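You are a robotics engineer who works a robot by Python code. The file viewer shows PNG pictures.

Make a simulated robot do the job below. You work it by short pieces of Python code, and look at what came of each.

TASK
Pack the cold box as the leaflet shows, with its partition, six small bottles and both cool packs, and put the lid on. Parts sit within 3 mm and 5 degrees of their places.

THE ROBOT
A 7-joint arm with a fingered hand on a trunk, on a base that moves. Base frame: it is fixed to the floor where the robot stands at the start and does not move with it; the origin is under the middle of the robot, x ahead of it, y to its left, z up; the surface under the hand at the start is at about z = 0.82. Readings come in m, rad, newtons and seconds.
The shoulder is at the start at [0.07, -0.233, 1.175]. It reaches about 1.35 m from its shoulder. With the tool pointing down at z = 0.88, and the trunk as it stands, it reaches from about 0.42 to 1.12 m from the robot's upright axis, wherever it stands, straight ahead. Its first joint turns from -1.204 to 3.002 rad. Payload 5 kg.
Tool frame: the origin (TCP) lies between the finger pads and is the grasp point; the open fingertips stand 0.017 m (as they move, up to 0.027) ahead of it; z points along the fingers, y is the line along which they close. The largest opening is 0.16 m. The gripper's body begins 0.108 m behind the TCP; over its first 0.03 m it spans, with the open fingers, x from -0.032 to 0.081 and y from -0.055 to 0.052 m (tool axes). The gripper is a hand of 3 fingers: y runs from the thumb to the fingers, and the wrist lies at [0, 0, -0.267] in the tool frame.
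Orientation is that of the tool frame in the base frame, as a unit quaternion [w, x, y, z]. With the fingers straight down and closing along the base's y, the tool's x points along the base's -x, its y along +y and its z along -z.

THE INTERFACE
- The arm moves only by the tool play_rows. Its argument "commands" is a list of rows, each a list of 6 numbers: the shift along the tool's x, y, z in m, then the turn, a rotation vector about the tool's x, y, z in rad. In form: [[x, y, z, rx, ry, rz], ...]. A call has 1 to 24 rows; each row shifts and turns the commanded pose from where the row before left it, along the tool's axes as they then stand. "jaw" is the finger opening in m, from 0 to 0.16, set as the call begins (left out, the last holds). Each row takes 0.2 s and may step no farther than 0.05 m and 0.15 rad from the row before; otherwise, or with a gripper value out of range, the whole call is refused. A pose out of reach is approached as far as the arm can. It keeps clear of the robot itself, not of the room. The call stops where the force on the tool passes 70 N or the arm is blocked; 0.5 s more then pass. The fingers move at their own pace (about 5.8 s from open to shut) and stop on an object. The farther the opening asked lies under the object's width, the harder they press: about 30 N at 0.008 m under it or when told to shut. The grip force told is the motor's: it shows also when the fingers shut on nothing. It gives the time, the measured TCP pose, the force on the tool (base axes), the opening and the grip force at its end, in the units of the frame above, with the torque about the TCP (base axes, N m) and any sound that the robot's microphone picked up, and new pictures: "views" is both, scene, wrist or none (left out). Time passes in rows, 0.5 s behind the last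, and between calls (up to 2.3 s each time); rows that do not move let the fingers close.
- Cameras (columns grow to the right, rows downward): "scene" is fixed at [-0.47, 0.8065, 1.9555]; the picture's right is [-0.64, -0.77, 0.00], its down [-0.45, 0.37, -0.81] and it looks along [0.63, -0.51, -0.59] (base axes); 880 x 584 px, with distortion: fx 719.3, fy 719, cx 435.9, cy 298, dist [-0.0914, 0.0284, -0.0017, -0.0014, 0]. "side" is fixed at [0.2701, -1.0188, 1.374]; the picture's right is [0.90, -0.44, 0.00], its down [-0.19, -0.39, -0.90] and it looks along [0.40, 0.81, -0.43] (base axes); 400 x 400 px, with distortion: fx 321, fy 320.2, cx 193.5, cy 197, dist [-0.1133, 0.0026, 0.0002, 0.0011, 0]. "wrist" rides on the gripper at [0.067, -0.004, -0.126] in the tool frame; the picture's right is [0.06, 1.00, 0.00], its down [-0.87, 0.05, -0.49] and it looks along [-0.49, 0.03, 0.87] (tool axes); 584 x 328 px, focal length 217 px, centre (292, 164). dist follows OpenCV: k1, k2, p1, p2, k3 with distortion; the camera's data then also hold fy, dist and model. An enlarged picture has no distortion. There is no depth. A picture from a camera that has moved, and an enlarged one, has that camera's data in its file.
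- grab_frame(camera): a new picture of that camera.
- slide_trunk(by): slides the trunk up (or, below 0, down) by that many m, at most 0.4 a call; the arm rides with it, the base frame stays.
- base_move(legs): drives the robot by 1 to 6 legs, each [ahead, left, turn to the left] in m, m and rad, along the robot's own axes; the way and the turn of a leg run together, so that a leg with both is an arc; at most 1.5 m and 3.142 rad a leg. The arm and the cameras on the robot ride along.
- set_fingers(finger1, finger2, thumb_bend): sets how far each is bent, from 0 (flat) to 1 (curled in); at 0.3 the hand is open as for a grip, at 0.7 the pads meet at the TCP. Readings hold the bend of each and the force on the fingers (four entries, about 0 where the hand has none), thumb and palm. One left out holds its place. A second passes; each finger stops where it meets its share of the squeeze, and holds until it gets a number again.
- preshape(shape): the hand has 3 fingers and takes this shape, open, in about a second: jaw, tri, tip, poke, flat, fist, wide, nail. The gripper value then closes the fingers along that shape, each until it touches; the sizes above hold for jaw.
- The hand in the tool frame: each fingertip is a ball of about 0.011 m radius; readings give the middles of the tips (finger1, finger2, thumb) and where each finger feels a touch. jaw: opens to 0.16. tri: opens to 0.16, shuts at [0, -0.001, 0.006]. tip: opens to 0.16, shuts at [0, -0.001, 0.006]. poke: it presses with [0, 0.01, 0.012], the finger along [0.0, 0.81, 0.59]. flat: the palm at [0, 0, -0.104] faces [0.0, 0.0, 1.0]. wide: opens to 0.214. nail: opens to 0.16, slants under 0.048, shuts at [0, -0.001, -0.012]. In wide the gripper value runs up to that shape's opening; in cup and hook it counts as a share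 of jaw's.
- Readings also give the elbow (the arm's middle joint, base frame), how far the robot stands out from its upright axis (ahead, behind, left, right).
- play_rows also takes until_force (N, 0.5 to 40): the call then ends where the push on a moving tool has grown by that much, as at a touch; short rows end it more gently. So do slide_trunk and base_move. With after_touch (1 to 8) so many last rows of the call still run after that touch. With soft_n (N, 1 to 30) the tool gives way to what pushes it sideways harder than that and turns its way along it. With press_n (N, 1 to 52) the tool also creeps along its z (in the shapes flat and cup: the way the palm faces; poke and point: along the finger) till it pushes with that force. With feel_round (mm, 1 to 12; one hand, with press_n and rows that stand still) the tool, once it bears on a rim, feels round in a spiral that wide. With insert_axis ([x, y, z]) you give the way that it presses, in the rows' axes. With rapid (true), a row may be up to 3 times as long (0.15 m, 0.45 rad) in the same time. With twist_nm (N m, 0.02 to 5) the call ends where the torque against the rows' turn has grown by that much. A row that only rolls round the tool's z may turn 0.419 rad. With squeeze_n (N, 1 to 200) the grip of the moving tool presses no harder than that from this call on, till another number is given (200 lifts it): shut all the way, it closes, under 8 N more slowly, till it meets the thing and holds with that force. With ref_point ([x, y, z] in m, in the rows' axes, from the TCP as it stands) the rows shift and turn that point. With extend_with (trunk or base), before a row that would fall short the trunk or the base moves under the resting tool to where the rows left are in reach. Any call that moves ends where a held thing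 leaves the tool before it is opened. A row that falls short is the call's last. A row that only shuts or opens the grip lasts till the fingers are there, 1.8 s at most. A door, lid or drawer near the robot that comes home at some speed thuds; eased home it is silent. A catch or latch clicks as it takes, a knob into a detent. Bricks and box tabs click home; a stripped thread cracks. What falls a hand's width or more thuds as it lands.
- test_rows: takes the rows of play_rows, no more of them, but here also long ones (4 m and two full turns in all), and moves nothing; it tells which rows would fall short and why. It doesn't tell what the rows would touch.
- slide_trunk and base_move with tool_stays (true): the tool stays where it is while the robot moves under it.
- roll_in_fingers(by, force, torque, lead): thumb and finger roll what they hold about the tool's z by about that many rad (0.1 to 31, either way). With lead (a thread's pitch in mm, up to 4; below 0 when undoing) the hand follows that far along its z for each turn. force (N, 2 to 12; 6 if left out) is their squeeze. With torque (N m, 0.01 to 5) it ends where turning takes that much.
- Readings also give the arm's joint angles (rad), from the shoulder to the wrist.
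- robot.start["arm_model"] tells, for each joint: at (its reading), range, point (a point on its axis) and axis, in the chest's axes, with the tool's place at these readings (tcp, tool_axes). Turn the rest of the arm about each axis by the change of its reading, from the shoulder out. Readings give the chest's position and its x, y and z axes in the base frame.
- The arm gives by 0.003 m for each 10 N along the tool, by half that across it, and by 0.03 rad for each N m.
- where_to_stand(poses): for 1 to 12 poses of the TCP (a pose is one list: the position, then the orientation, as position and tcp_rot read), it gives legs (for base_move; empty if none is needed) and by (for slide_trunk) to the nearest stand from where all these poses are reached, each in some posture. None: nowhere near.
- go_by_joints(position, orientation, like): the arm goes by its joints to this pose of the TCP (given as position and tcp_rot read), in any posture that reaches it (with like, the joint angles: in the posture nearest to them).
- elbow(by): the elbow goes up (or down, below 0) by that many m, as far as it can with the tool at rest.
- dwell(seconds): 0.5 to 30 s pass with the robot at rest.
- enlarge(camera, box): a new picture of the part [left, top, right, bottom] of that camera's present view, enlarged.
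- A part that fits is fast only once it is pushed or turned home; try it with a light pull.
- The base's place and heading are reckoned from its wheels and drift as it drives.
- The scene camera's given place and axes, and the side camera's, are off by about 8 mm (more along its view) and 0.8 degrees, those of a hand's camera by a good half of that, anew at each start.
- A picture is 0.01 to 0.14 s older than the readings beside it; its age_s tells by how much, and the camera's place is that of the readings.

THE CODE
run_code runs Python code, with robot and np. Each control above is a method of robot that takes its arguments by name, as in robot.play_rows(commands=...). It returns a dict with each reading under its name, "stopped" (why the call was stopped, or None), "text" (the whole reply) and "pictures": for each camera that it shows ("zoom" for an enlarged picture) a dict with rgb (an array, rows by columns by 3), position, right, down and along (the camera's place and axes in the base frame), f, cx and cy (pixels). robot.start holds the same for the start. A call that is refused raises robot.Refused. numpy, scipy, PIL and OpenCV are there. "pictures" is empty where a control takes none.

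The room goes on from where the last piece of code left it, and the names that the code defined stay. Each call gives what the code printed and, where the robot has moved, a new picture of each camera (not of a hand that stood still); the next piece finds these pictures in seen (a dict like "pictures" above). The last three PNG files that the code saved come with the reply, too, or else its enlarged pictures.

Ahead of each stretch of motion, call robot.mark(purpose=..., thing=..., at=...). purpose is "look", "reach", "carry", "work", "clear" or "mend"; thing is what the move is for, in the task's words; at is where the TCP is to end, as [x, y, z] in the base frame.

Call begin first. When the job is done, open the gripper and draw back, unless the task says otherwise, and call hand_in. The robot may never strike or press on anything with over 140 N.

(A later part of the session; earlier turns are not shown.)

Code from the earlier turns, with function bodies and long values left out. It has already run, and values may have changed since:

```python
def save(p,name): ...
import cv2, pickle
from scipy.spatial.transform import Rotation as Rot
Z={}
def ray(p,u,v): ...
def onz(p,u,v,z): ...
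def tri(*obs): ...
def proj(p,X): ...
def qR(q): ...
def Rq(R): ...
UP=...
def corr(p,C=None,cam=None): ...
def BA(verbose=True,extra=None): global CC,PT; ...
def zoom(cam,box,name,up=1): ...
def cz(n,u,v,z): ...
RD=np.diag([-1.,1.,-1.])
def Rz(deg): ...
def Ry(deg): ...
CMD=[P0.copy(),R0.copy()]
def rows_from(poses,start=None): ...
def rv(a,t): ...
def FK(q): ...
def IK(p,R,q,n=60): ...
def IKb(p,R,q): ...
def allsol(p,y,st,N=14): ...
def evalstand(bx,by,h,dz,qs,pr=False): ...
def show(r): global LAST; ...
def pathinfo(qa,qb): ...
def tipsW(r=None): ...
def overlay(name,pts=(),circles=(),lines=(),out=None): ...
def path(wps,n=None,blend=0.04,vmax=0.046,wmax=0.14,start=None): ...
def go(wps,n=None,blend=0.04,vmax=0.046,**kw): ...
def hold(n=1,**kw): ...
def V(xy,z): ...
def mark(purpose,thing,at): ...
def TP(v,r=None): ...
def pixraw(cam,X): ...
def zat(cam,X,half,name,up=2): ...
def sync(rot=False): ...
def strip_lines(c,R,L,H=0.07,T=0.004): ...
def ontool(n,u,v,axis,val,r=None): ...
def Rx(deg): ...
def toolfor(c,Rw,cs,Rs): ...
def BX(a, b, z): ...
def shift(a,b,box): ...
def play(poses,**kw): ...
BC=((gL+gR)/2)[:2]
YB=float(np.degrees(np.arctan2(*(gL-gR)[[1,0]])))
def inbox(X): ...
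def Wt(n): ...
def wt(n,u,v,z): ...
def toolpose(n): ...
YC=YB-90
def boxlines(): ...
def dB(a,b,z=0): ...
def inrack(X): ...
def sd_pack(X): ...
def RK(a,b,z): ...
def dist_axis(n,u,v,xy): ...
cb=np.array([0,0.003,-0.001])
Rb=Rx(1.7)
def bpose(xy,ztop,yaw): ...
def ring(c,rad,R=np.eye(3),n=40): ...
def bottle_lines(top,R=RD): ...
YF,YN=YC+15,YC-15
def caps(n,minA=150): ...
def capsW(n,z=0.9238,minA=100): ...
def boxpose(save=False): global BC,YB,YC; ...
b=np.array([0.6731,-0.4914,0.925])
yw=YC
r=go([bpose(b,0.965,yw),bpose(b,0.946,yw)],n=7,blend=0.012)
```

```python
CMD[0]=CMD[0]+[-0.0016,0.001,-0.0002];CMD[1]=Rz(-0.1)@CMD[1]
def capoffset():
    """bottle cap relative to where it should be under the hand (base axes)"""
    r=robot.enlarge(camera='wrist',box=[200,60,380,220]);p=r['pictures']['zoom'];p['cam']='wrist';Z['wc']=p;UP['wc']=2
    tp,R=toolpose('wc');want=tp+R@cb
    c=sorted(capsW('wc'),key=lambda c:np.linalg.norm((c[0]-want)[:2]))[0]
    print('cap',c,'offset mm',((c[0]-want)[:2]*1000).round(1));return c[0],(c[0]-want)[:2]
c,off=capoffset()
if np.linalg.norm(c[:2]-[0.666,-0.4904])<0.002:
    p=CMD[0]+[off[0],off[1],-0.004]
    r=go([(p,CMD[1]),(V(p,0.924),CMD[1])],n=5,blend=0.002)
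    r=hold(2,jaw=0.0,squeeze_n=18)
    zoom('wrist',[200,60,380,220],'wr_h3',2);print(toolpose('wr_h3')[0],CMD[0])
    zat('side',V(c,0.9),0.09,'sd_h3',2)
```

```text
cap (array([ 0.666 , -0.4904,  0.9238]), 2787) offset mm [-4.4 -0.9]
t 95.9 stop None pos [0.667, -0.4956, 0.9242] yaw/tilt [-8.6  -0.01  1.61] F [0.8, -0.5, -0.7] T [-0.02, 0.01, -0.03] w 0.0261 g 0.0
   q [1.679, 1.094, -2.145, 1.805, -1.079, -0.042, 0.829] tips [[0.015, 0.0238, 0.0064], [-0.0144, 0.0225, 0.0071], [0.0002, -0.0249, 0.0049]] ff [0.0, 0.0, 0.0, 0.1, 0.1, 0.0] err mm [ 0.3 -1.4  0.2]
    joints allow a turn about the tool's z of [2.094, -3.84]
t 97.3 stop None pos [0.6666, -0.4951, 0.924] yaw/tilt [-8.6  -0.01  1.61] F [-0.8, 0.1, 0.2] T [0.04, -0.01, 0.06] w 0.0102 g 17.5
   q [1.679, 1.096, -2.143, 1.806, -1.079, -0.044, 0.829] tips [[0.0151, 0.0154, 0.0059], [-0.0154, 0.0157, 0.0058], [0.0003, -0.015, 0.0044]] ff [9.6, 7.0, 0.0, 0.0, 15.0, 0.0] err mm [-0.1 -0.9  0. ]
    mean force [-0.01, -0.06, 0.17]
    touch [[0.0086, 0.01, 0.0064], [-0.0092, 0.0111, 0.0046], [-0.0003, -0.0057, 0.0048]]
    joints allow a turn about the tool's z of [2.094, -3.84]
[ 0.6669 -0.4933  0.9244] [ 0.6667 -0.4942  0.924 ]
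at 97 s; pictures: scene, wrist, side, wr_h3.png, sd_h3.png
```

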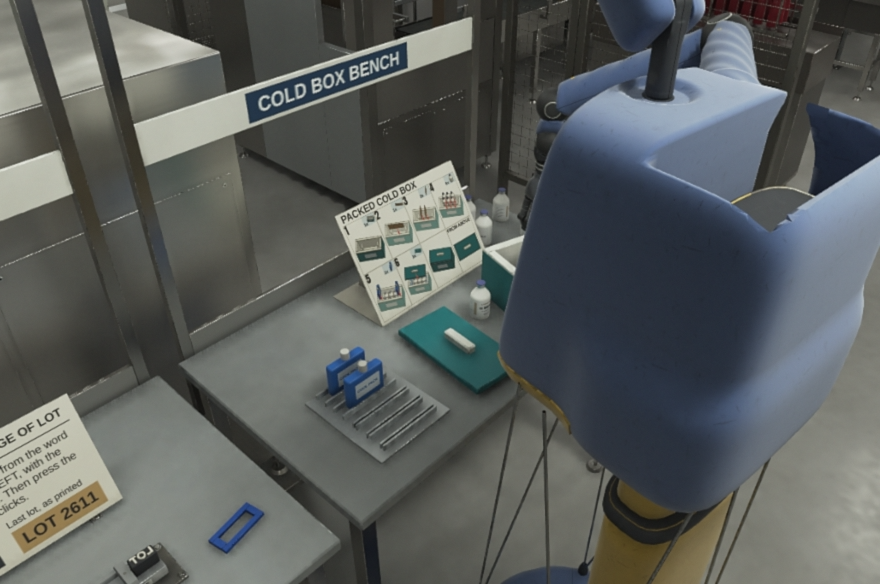

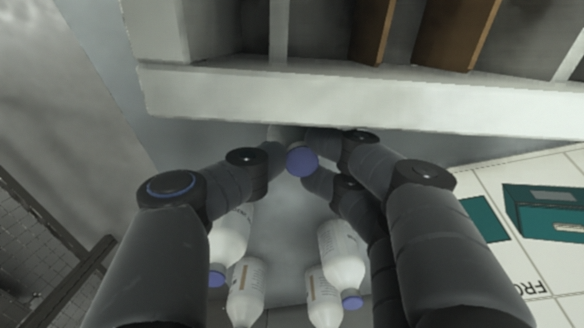

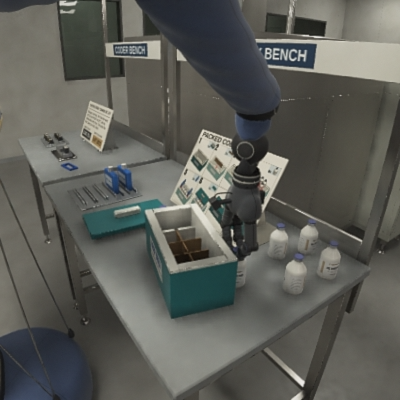

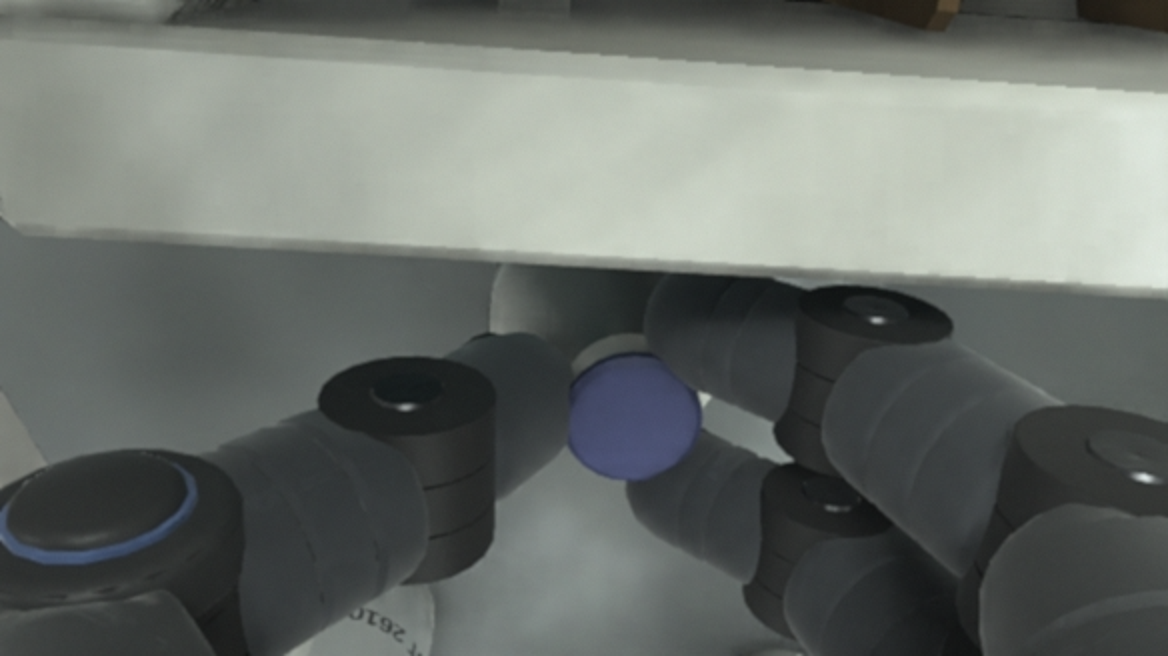

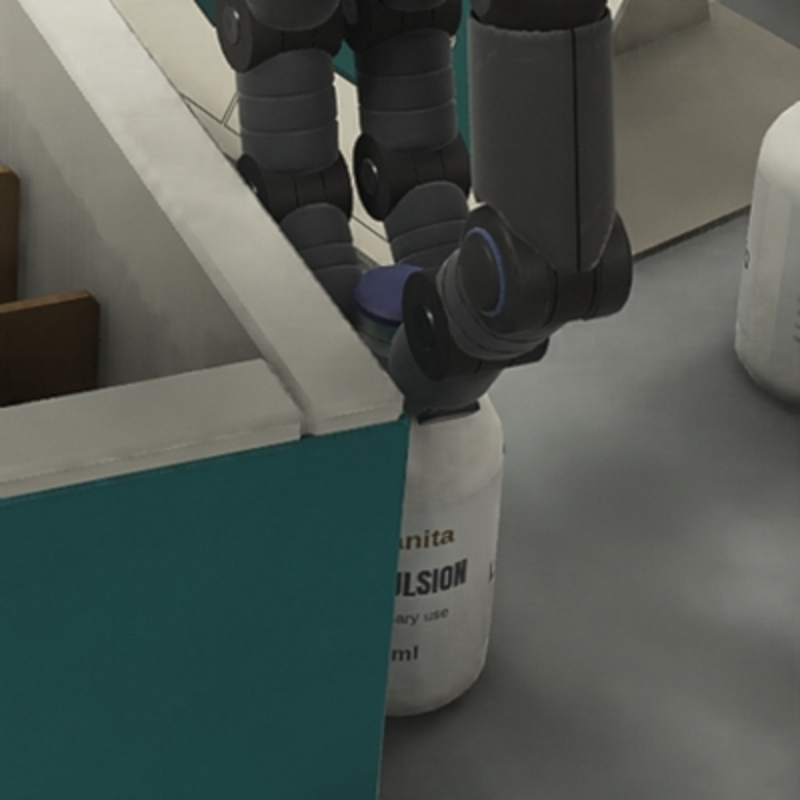

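```python
print(wt('wr_h3',634,417,-0.0))
cb=np.array([0,0.0044,-0.001])
CELL={'FR':(.0277,-.0556),'NR':(-.0277,-.0556),'FM':(.0277,-0.0002),'NM':(-.0277,-0.0002),'FL':(.0277,.0554),'NL':(-.0277,.0554)}
def cell(k,z=0): return BX(*CELL[k],z)
YF,YN=YC+15,YC-15
k='FR';yw=YF
mark('carry','small bottle 1',bpose(cell(k),0.945,yw)[0])
r=go([(V(CMD[0]+dB(2,0),1.085),CMD[1]),bpose(cell(k),1.086,yw),bpose(cell(k),1.067,yw)],n=13,blend=[0.02,0.015])
def lookbottle(k,z):
    zoom('wrist',[220,60,370,200],'wr_h3',2);print(toolpose('wr_h3')[0],CMD[0])
    zat('side',cell(k,z-0.06),0.08,'sd_h3',2)
    for n in ['sd_h3','wr_h3']: overlay(n,lines=bottle_lines(cell(k,z))+boxlines())
def bottle_lines(top,R=RD): return ring(top+R@[0,0,.0015],.0115,R,12)+ring(top+R@[0,0,.038],.025,R,24)+ring(top+R@[0,0,.099],.025,R,24)
lookbottle(k,1.067)
```

```text
[0.001  0.0057 0.    ]
t 100.4 stop None pos [0.5866, -0.4689, 1.0653] yaw/tilt [6.31 0.09 1.72] F [0.4, -0.2, -0.9] T [0.01, -0.05, 0.0] w 0.0108 g 17.7
   q [1.909, 1.239, -2.084, 2.108, -1.332, 0.009, 0.731] tips [[0.0151, 0.0154, 0.0059], [-0.0156, 0.015, 0.006], [0.0003, -0.015, 0.0044]] ff [10.9, 7.2, 0.1, 0.0, 16.1, 0.1] err mm [ 0.1 -1.1 -0.6]
    touch [[0.0092, 0.0107, 0.0059], [-0.0093, 0.0101, 0.0047], [-0.0004, -0.0076, 0.0046]]
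    joints allow a turn about the tool's z of [2.269, -3.665]
[ 0.5862 -0.4666  1.0656] [ 0.5865 -0.4678  1.0659]
at 100 s; pictures: scene, wrist, side, sd_h3.png, wr_h3.png
```

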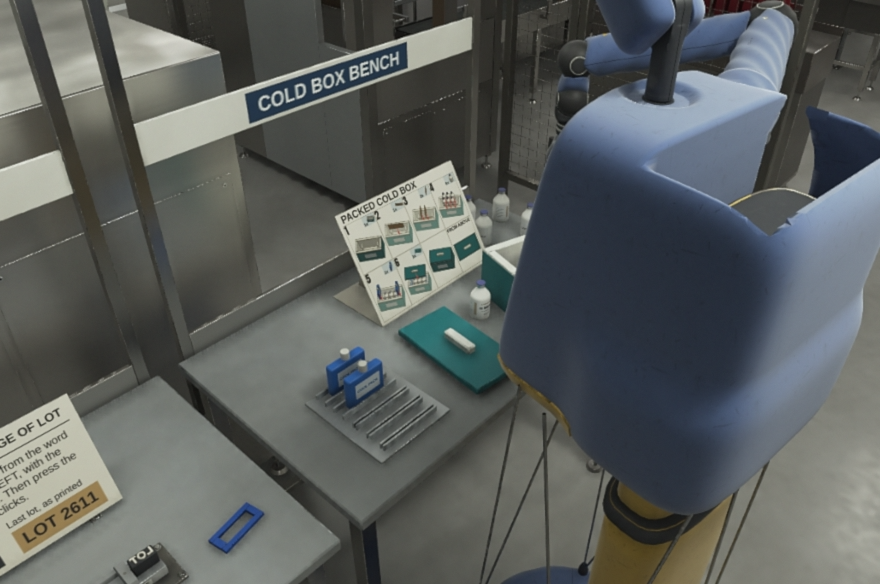

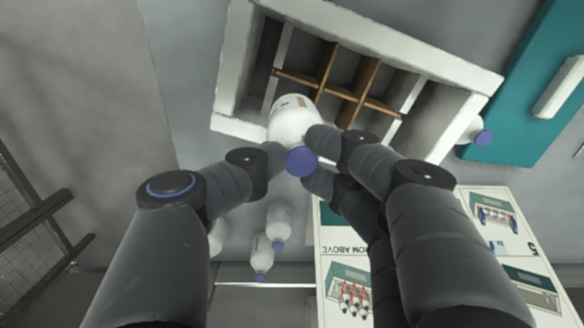

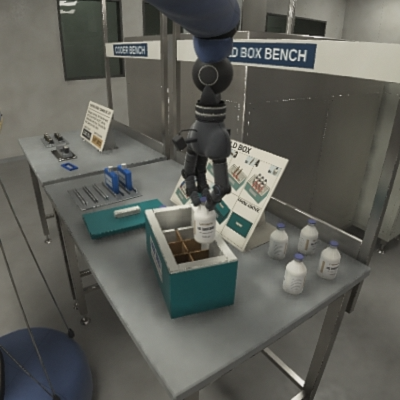

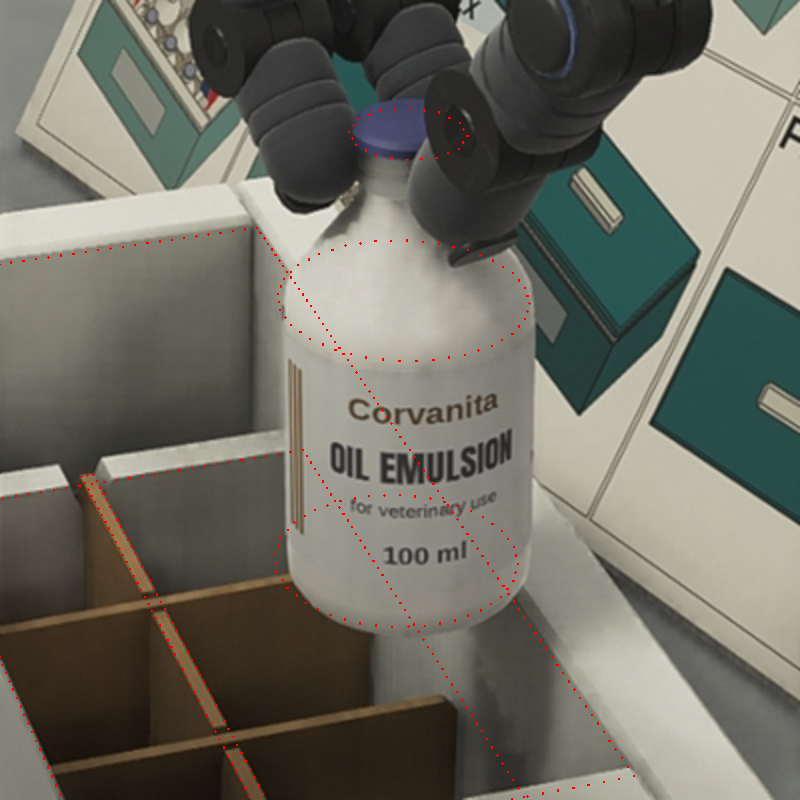

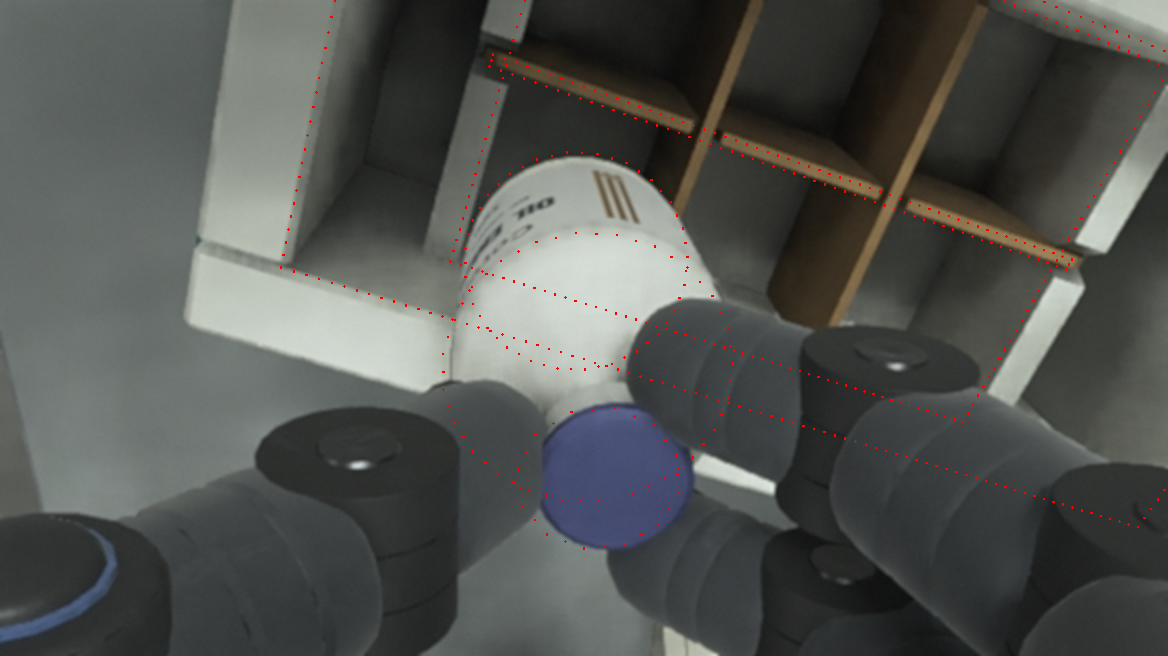

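```python
def RY(deg): return Rot.from_euler('y',deg,degrees=True).as_matrix()
cb=np.array([0,0.0056,-0.001]);Rb=Rx(3.0)@RY(-0.5);print(Rb[:,2])
def lower(k,yw,d=(0,0),zend=0.9435,F=7):
    c=cell(k)+dB(*d)
    p1=bpose(c,CMD[0][2]-0.003,yw);p2=bpose(c,zend,yw)
    zs=np.linspace(p1[0][2],p2[0][2],23)
    pl=[((CMD[0]+p1[0])/2,p1[1])]+[(V(p1[0],z),p1[1]) for z in zs]
    return play(pl,until_force=F)
r=lower(k,yw,(-1.2,0))
lookbottle(k,0.945);boxpose()
```

```text
[-0.0087 -0.0523  0.9986]
t 106.5 stop stopped in row 24: the force on the tool changed by as much as was asked; the commanded pose now lies on the row's line, as far along as the tool got pos [0.5844, -0.4699, 0.9426] yaw/tilt [6.29 0.84 2.82] F [0.1, 0.7, 0.4] T [0.0, 0.05, 0.02] w 0.0106 g 18.0
   q [1.684, 1.206, -2.105, 2.007, -1.14, -0.098, 0.649] tips [[0.0151, 0.0154, 0.0059], [-0.0155, 0.0151, 0.0053], [-0.0001, -0.0155, 0.0053]] ff [10.6, 8.3, 0.2, 0.1, 16.2, 0.1] err mm [-1.  -1.2 -0. ]
    touch [[0.0085, 0.0106, 0.0055], [-0.01, 0.0094, 0.005], [0.0006, -0.007, 0.0055]]
    joints allow a turn about the tool's z of [2.269, -3.665]
    stopped in row 24 the force on the tool changed by as much as was asked; the commanded pose now lies on the row's line, as far along as the tool got
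[ 0.5862 -0.4684  0.9429] [ 0.5854 -0.4687  0.9426]
box [ 0.567  -0.4033] 81.56 n 4 res 1.6
at 107 s; pictures: scene, wrist, side, sd_h3.png, wr_h3.png
```

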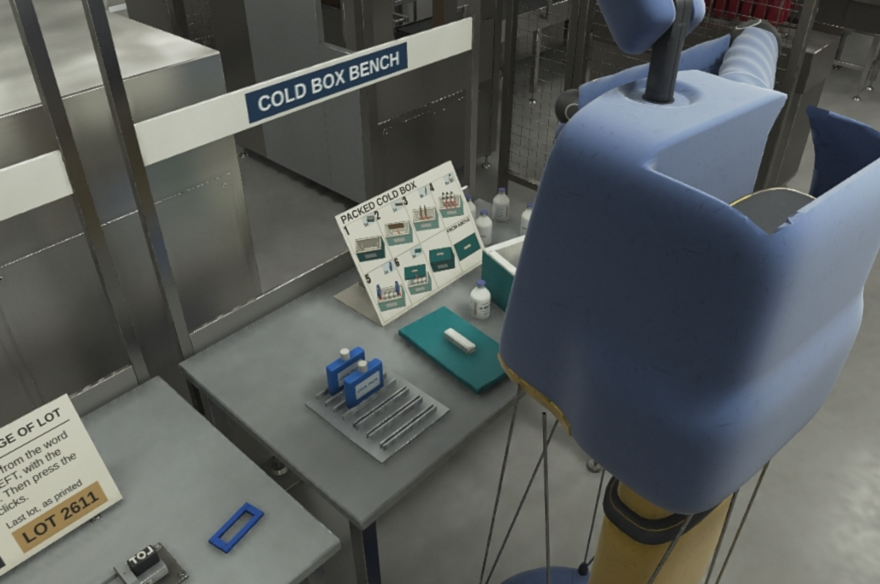

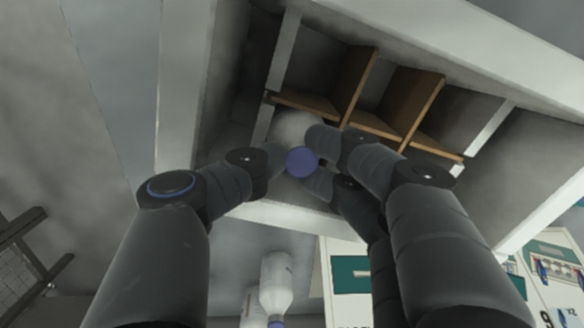

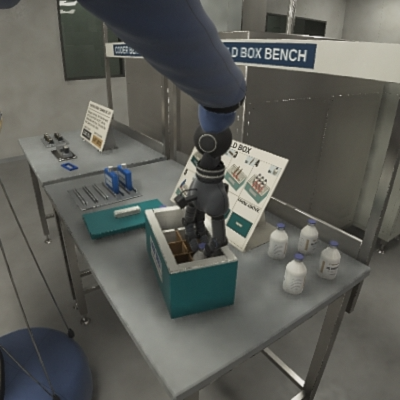

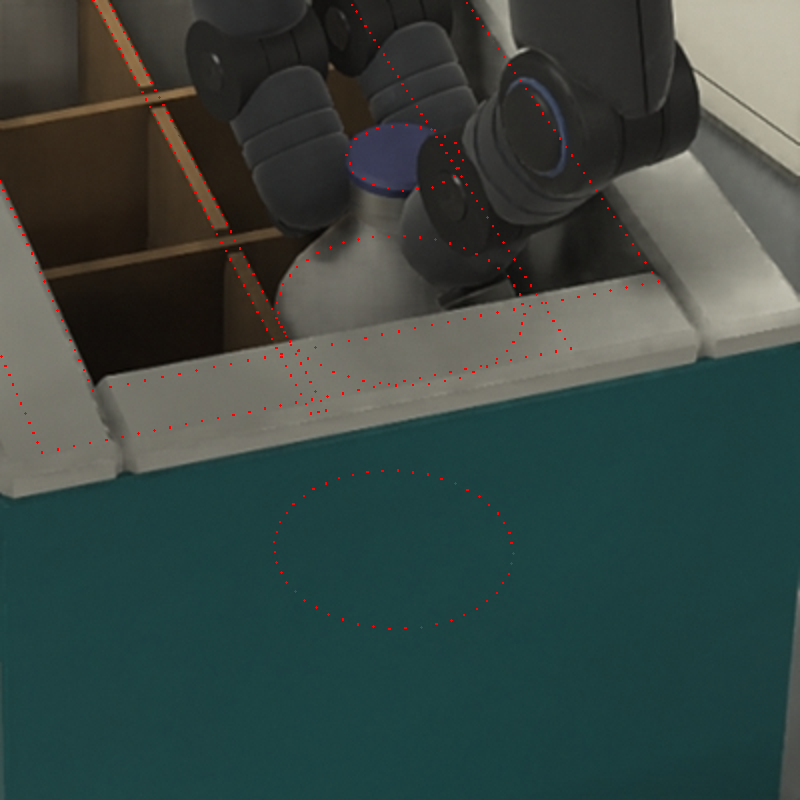

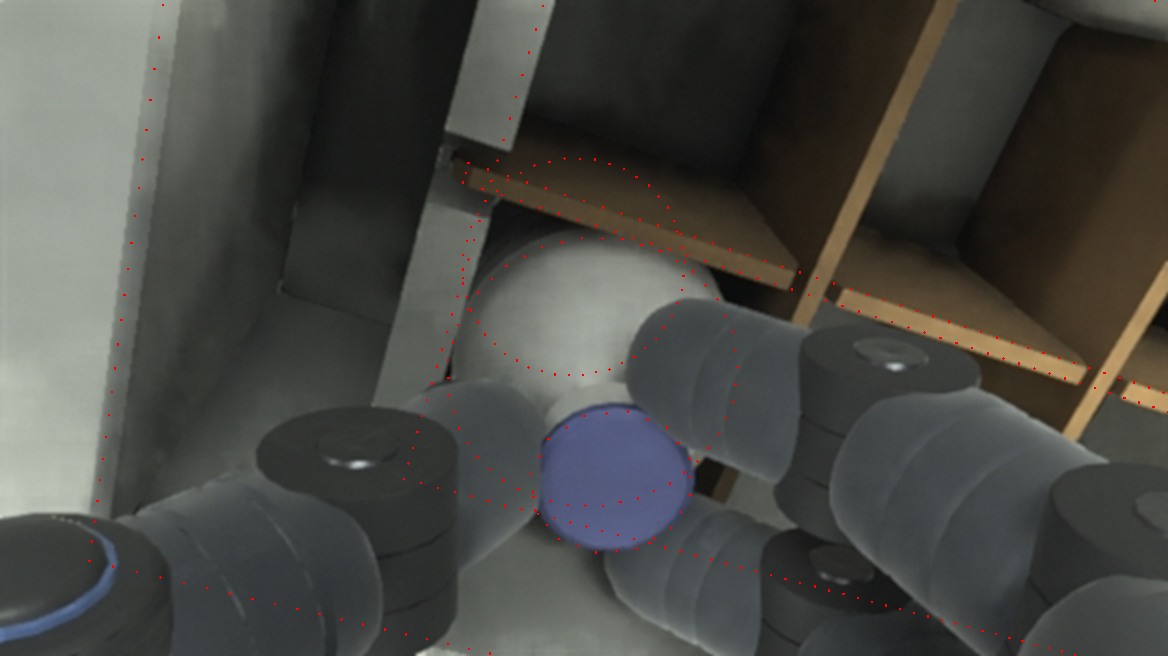

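```python
Rb=Rx(2.5)
def release_and_reach(i,b,yw,n=15):
    mark('clear',f'small bottle {i-1}',V(CMD[0],1.01))
    hold(1,jaw=0.026)
    mark('reach',f'small bottle {i}',bpose(b,0.925,yw)[0])
    p=CMD[0]+CMD[1]@np.array([0,0.002,0])+[0,0,0.006]
    pl=path([(p,CMD[1]),(V(p,1.02),CMD[1]),bpose(b,1.02,yw),bpose(b,0.95,yw)],n=n,blend=[0.002,0.045,0.05])
    t=robot.test_rows(commands=rows_from(pl))['text']
    assert 'every row' in t,t
    r=play(pl)
    c,off=capoffset();save(Z['wc'],'wr_h3.png')
    zoom('side',[140,190,347,325],'sd_h3',2)
    return c,off
c,off=release_and_reach(2,PT['b2'],-12)
```

```text
t 107.8 stop None pos [0.5848, -0.4702, 0.9434] yaw/tilt [6.29 0.85 2.94] F [0.7, -0.3, -0.8] T [0.01, 0.0, -0.02] w 0.0268 g 0.0
   q [1.682, 1.206, -2.105, 2.009, -1.138, -0.099, 0.649] tips [[0.0149, 0.0242, 0.0059], [-0.015, 0.0233, 0.0065], [0.0, -0.0245, 0.0044]] ff [0.1, 0.1, 0.1, 0.0, 0.0, 0.0] err mm [-0.6 -1.5  0.8]
    mean force [0.25, 0.21, 0.41]
    joints allow a turn about the tool's z of [2.269, -3.665]
t 111.4 stop None pos [0.7811, -0.5849, 0.9477] yaw/tilt [-11.82  -0.49   2.49] F [0.4, 1.4, -0.7] T [0.0, 0.02, -0.05] w 0.0263 g 0.1
   q [1.639, 1.023, -2.047, 1.436, -1.133, 0.117, 0.632] tips [[0.0149, 0.0242, 0.0059], [-0.0148, 0.0225, 0.0064], [0.0, -0.0245, 0.0044]] ff [0.0, 0.0, 0.0, 0.0, 0.0, 0.1] err mm [-1.5 -0.9 -1.1]
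    joints allow a turn about the tool's z of [2.443, -3.665]
cap (array([ 0.7849, -0.5802,  0.9238]), 2574) offset mm [ 1.6 -0. ]
at 111 s; pictures: scene, wrist, side, wr_h3.png, sd_h3.png
```

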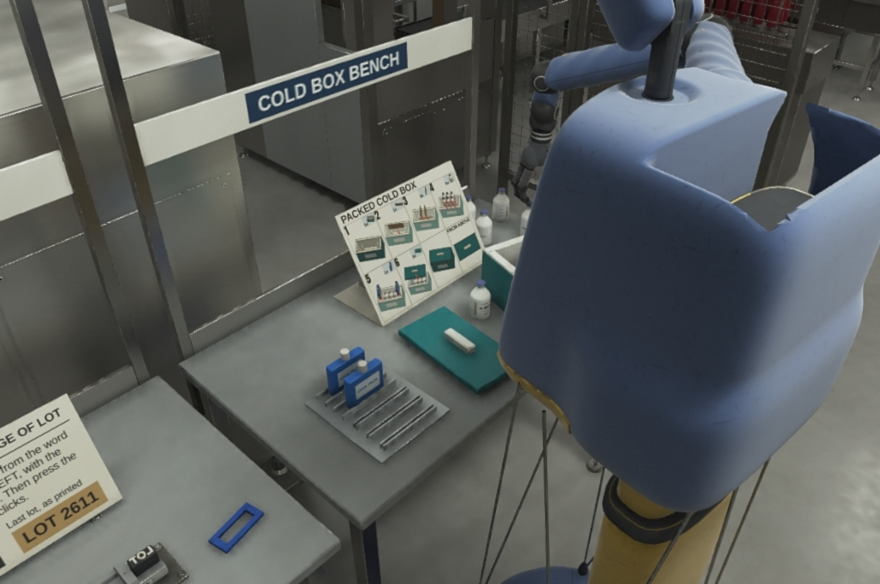

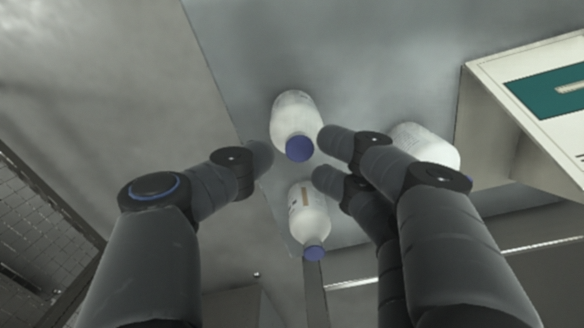

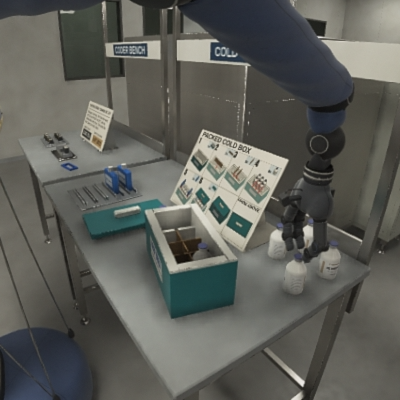

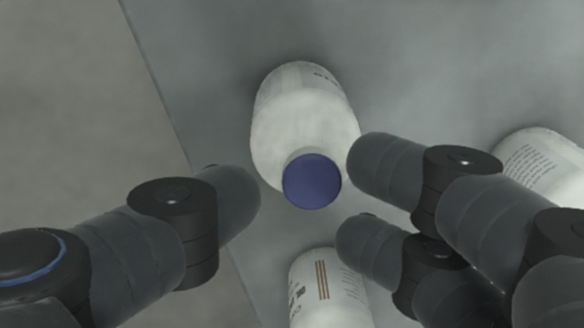

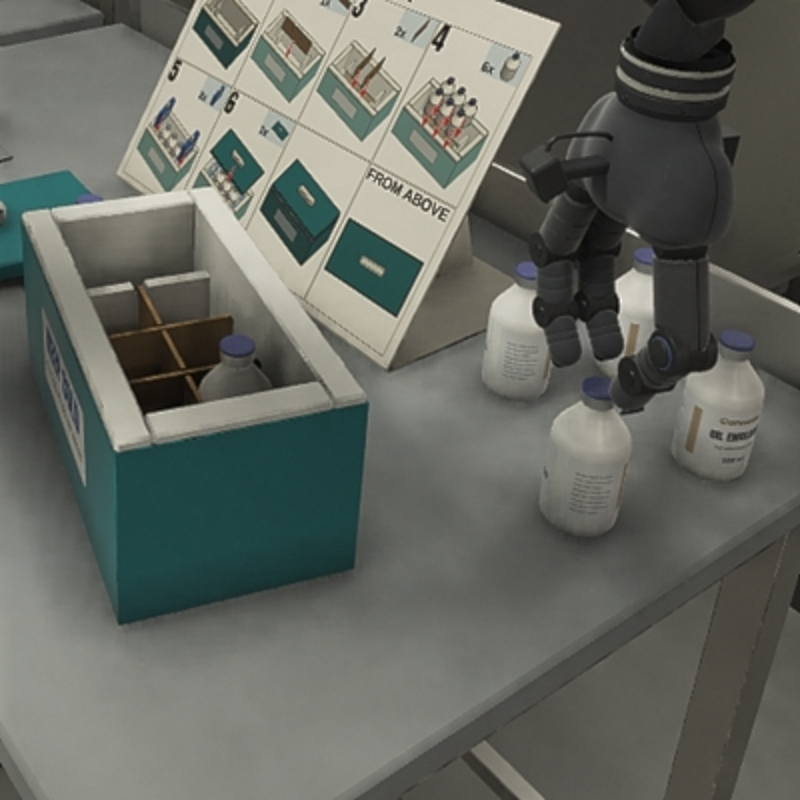

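```python
def grip_and_carry(i,off,k,n=16,via=None):
    global yw
    yw=YC+15 if k[0]=='F' else YC-15
    p=CMD[0]+[off[0]*0.8,off[1]*0.8,-0.004]
    go([(p,CMD[1]),(V(p,0.9243),CMD[1])],n=5,blend=0.002,jaw=0.032)
    r=hold(2,jaw=0.0,squeeze_n=18)
    assert min(r['finger forces'][:2])>2 and r['gripper_width']>0.007
    mark('carry',f'small bottle {i}',bpose(cell(k),0.945,yw)[0])
    w=via or [(V(CMD[0],1.083),CMD[1])]
    pl=path(w+[bpose(cell(k),1.084,yw),bpose(cell(k),1.067,yw)],n=n,blend=[0.05]*len(w)+[0.015])
    t=robot.test_rows(commands=rows_from(pl))['text']
    assert 'every row' in t,t
    play(pl)
    lookbottle(k,1.067)
k='NR';grip_and_carry(2,off,k)
```

```text
t 112.6 stop None pos [0.7822, -0.5855, 0.9247] yaw/tilt [-11.82  -0.49   2.49] F [0.2, 0.2, -0.4] T [0.01, 0.01, 0.01] w 0.0316 g 0.0
   q [1.602, 1.011, -2.044, 1.414, -1.103, 0.112, 0.627] tips [[0.0144, 0.0273, 0.0059], [-0.0151, 0.0254, 0.0064], [0.0, -0.0283, 0.0044]] ff [0.1, 0.1, 0.0, 0.0, 0.0, 0.1] err mm [-1.7 -1.5  0.4]
    joints allow a turn about the tool's z of [2.443, -3.665]
t 114.9 stop None pos [0.7823, -0.5853, 0.9251] yaw/tilt [-11.82  -0.6    2.47] F [-0.7, -0.3, 0.6] T [0.03, 0.03, 0.03] w 0.0104 g 12.8
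   q [1.602, 1.011, -2.044, 1.415, -1.103, 0.11, 0.627] tips [[0.0149, 0.0146, 0.0054], [-0.0154, 0.0159, 0.0063], [-0.0002, -0.0161, 0.0037]] ff [5.8, 7.2, 0.0, 0.1, 11.4, 0.0] err mm [-1.6 -1.3  0.8]
    mean force [-0.07, -0.06, 0.12]
    touch [[0.009, 0.0095, 0.0065], [-0.0083, 0.0112, 0.0057], [-0.0003, -0.0072, 0.0052]]
    joints allow a turn about the tool's z of [2.443, -3.665]
t 118.5 stop None pos [0.5283, -0.4612, 1.0638] yaw/tilt [-23.41  -0.74   2.42] F [-0.3, 0.1, -0.6] T [-0.02, 0.02, -0.02] w 0.01 g 18.2
   q [1.838, 1.339, -1.993, 2.241, -1.367, -0.045, 1.292] tips [[0.0149, 0.0146, 0.0054], [-0.0154, 0.0159, 0.0063], [0.0001, -0.0152, 0.0038]] ff [8.6, 10.5, 0.0, 0.0, 16.8, 0.1] err mm [-0.9 -1.8 -2. ]
    touch [[0.009, 0.0104, 0.0063], [-0.0083, 0.0119, 0.0057], [-0.0003, -0.007, 0.0049]]
    joints allow a turn about the tool's z of [1.571, -4.189]
[ 0.5285 -0.4597  1.0649] [ 0.5292 -0.4594  1.0658]
at 119 s; pictures: scene, wrist, side, sd_h3.png, wr_h3.png
```

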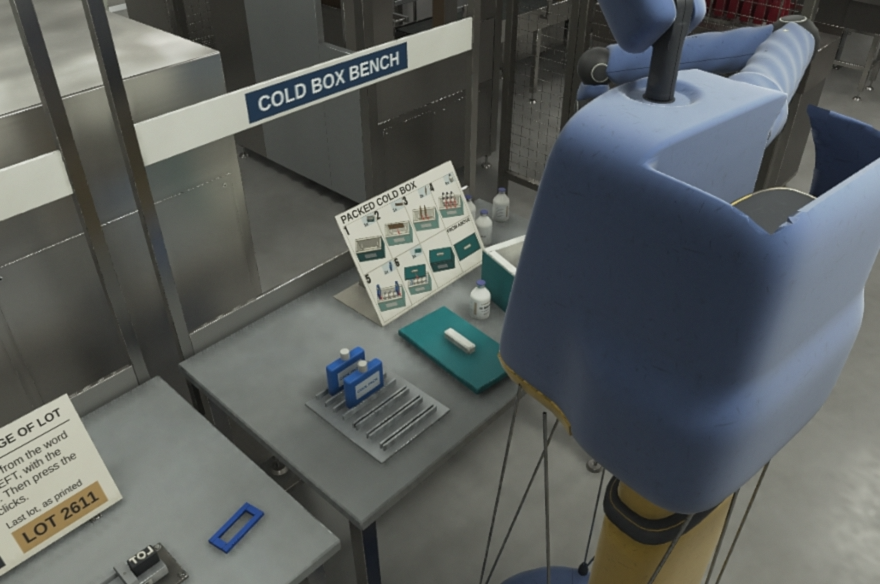

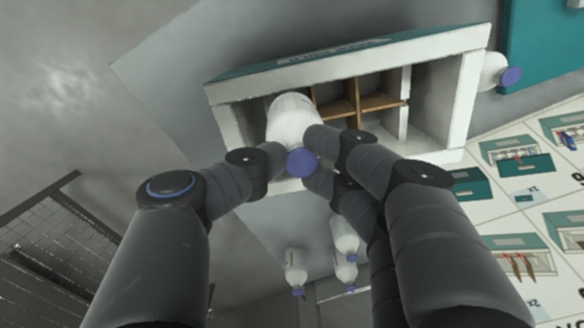

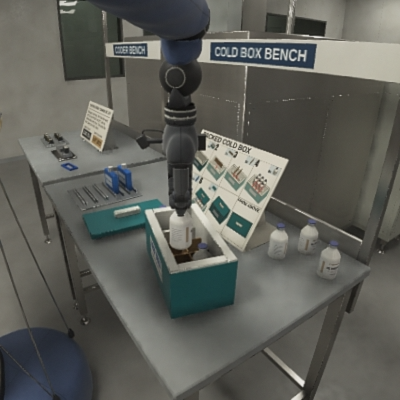

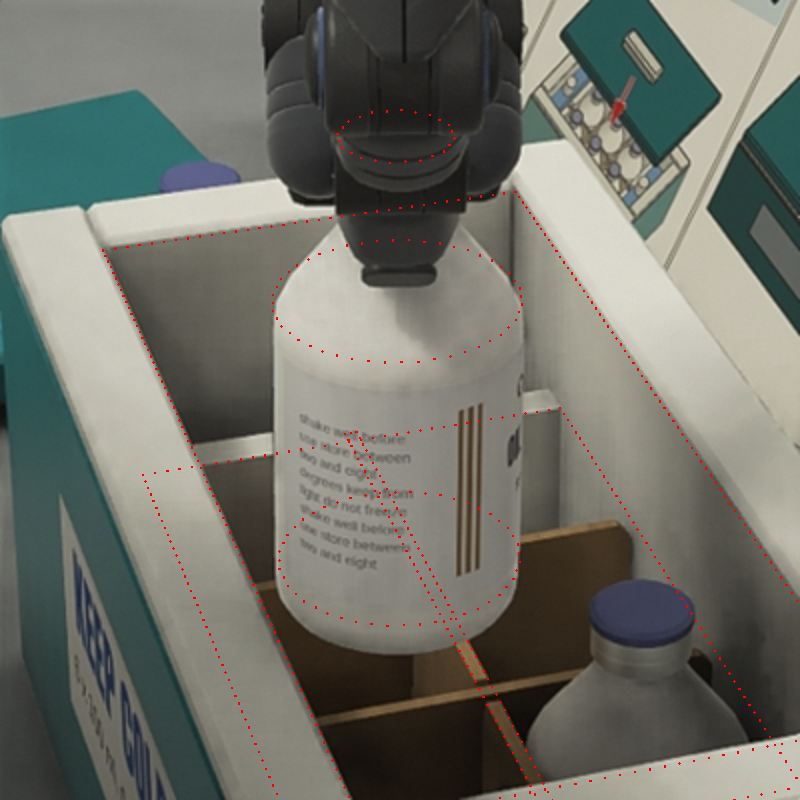

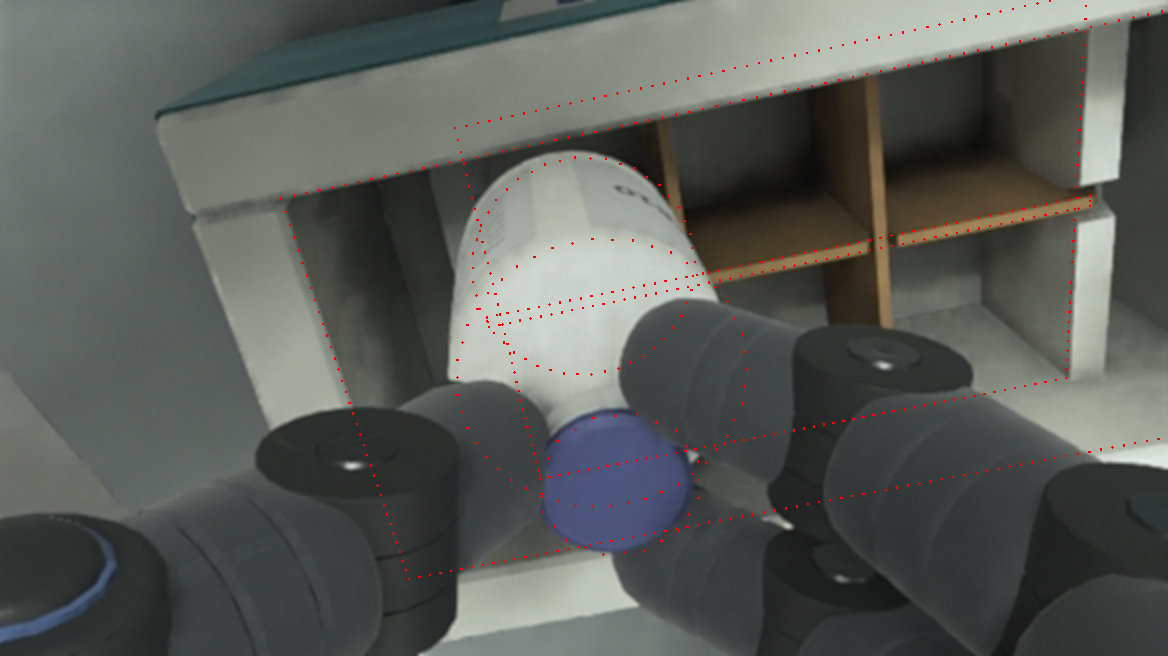

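```python
r=lower(k,yw,(0.5,1.6),zend=0.9445,F=6)
lookbottle(k,0.945);boxpose()
```

```text
t 124.6 stop stopped in row 24: the force on the tool changed by as much as was asked; the commanded pose now lies on the row's line, as far along as the tool got pos [0.5291, -0.4578, 0.9439] yaw/tilt [-23.41  -0.74   2.42] F [-0.6, -0.6, 3.3] T [-0.01, 0.04, 0.0] w 0.0103 g 18.3
   q [1.648, 1.281, -2.087, 2.143, -1.14, -0.204, 1.213] tips [[0.0154, 0.0136, 0.0055], [-0.0154, 0.0159, 0.0063], [-0.0003, -0.0165, 0.0045]] ff [8.9, 11.8, 0.0, 0.0, 19.2, 0.0] err mm [-0.8  0.  -0. ]
    touch [[0.0091, 0.0097, 0.0051], [-0.0088, 0.0108, 0.0054], [0.0, -0.0071, 0.0047]]
    joints allow a turn about the tool's z of [1.745, -4.189]
    stopped in row 24 the force on the tool changed by as much as was asked; the commanded pose now lies on the row's line, as far along as the tool got
[ 0.5299 -0.4561  0.9427] [ 0.5299 -0.4578  0.9439]
box [ 0.5669 -0.4033] 81.55 n 4 res 1.7
at 125 s; pictures: scene, wrist, side, sd_h3.png, wr_h3.png
```

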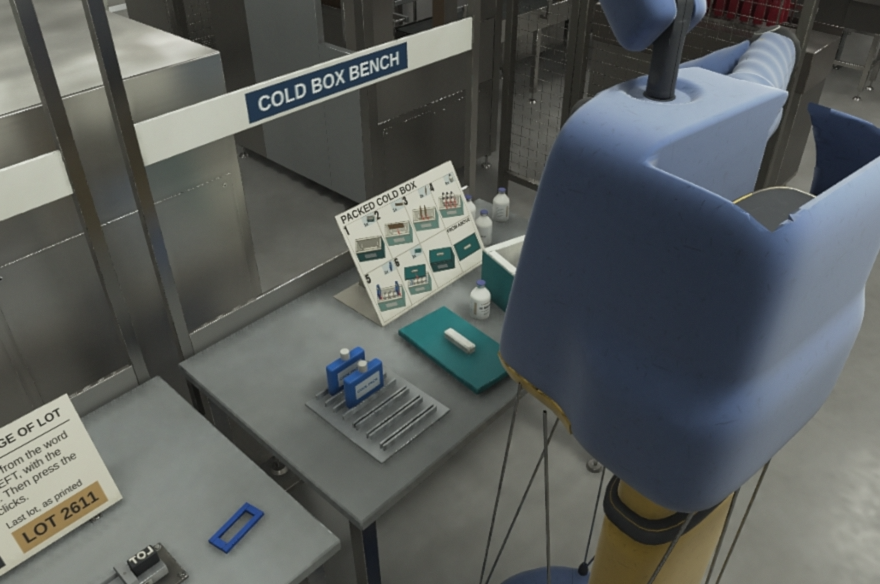

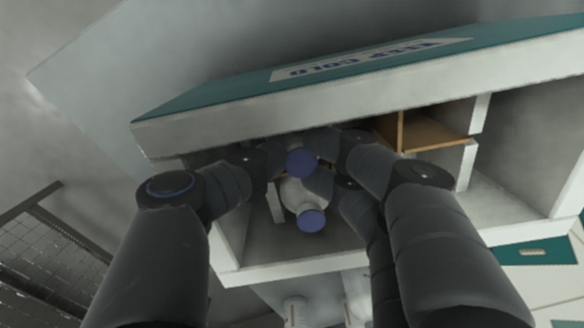

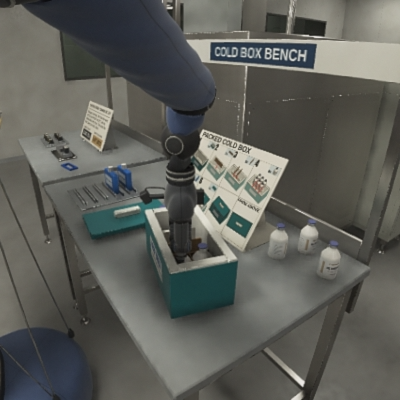

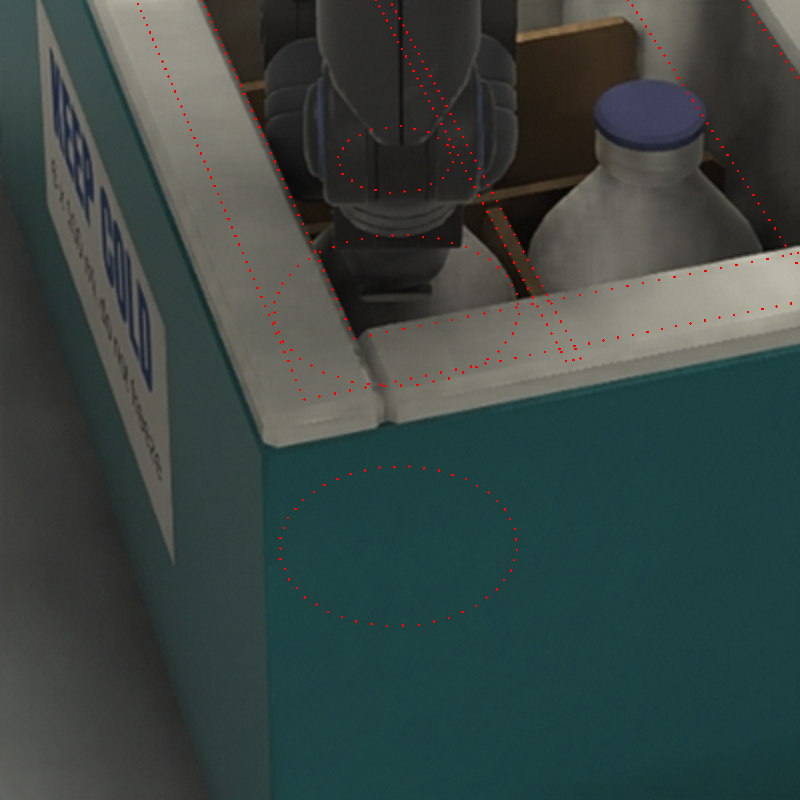

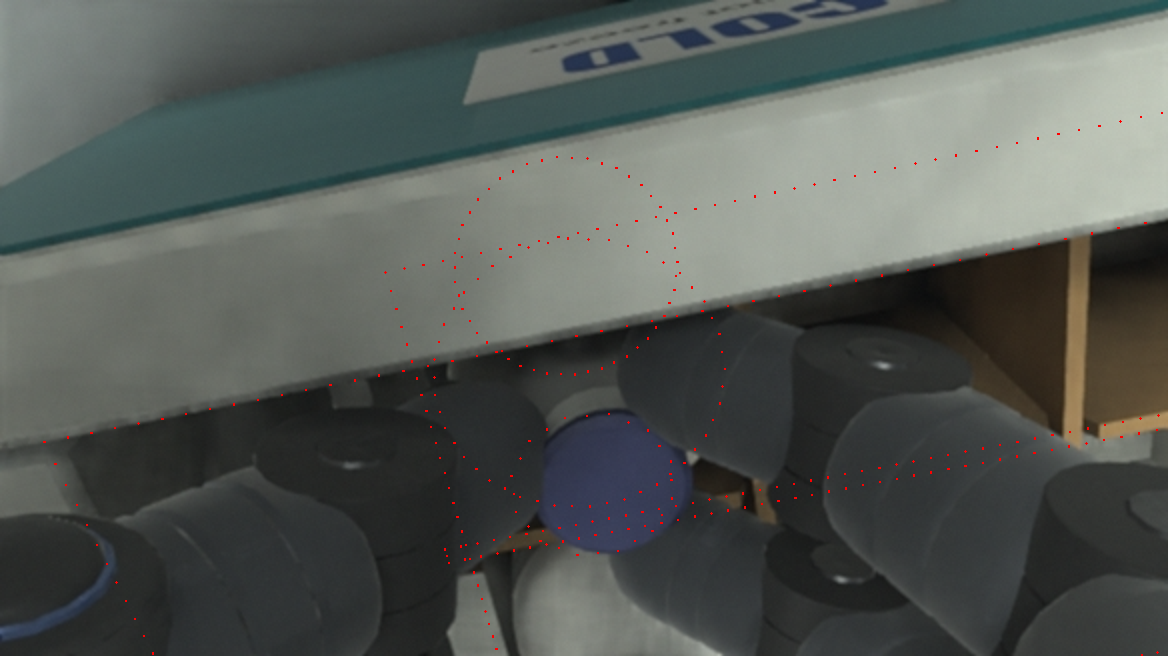

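```python
c,off=release_and_reach(3,PT['b4'],-12,n=17)
```

```text
t 125.8 stop None pos [0.5292, -0.4576, 0.9434] yaw/tilt [-23.41  -0.74   2.42] F [0.5, 0.2, -0.1] T [-0.01, -0.01, 0.02] w 0.0265 g 0.1
   q [1.646, 1.281, -2.089, 2.143, -1.14, -0.204, 1.213] tips [[0.0151, 0.0235, 0.006], [-0.0152, 0.0243, 0.0058], [-0.0005, -0.0248, 0.0051]] ff [0.0, 0.0, 0.0, 0.0, 0.0, 0.1] err mm [-0.7  0.2 -0.5]
    mean force [-0.26, -0.2, 0.88]
    joints allow a turn about the tool's z of [1.745, -4.189]
t 129.6 stop None pos [0.904, -0.5846, 0.9491] yaw/tilt [-12.16  -0.7    2.23] F [0.9, 0.4, 0.5] T [-0.01, 0.01, -0.02] w 0.0269 g 0.1
   q [1.609, 0.787, -2.073, 1.047, -1.138, 0.283, 0.524] tips [[0.0151, 0.0235, 0.006], [-0.0152, 0.0243, 0.0058], [-0.0005, -0.0248, 0.0051]] ff [0.0, 0.0, 0.0, 0.0, 0.1, 0.0] err mm [-1.2 -1.3  0.3]
    joints allow a turn about the tool's z of [2.618, -3.665]
cap (array([ 0.9079, -0.5787,  0.9238]), 2516) offset mm [ 2.1 -1.5]
at 130 s; pictures: scene, wrist, side, wr_h3.png, sd_h3.png
```

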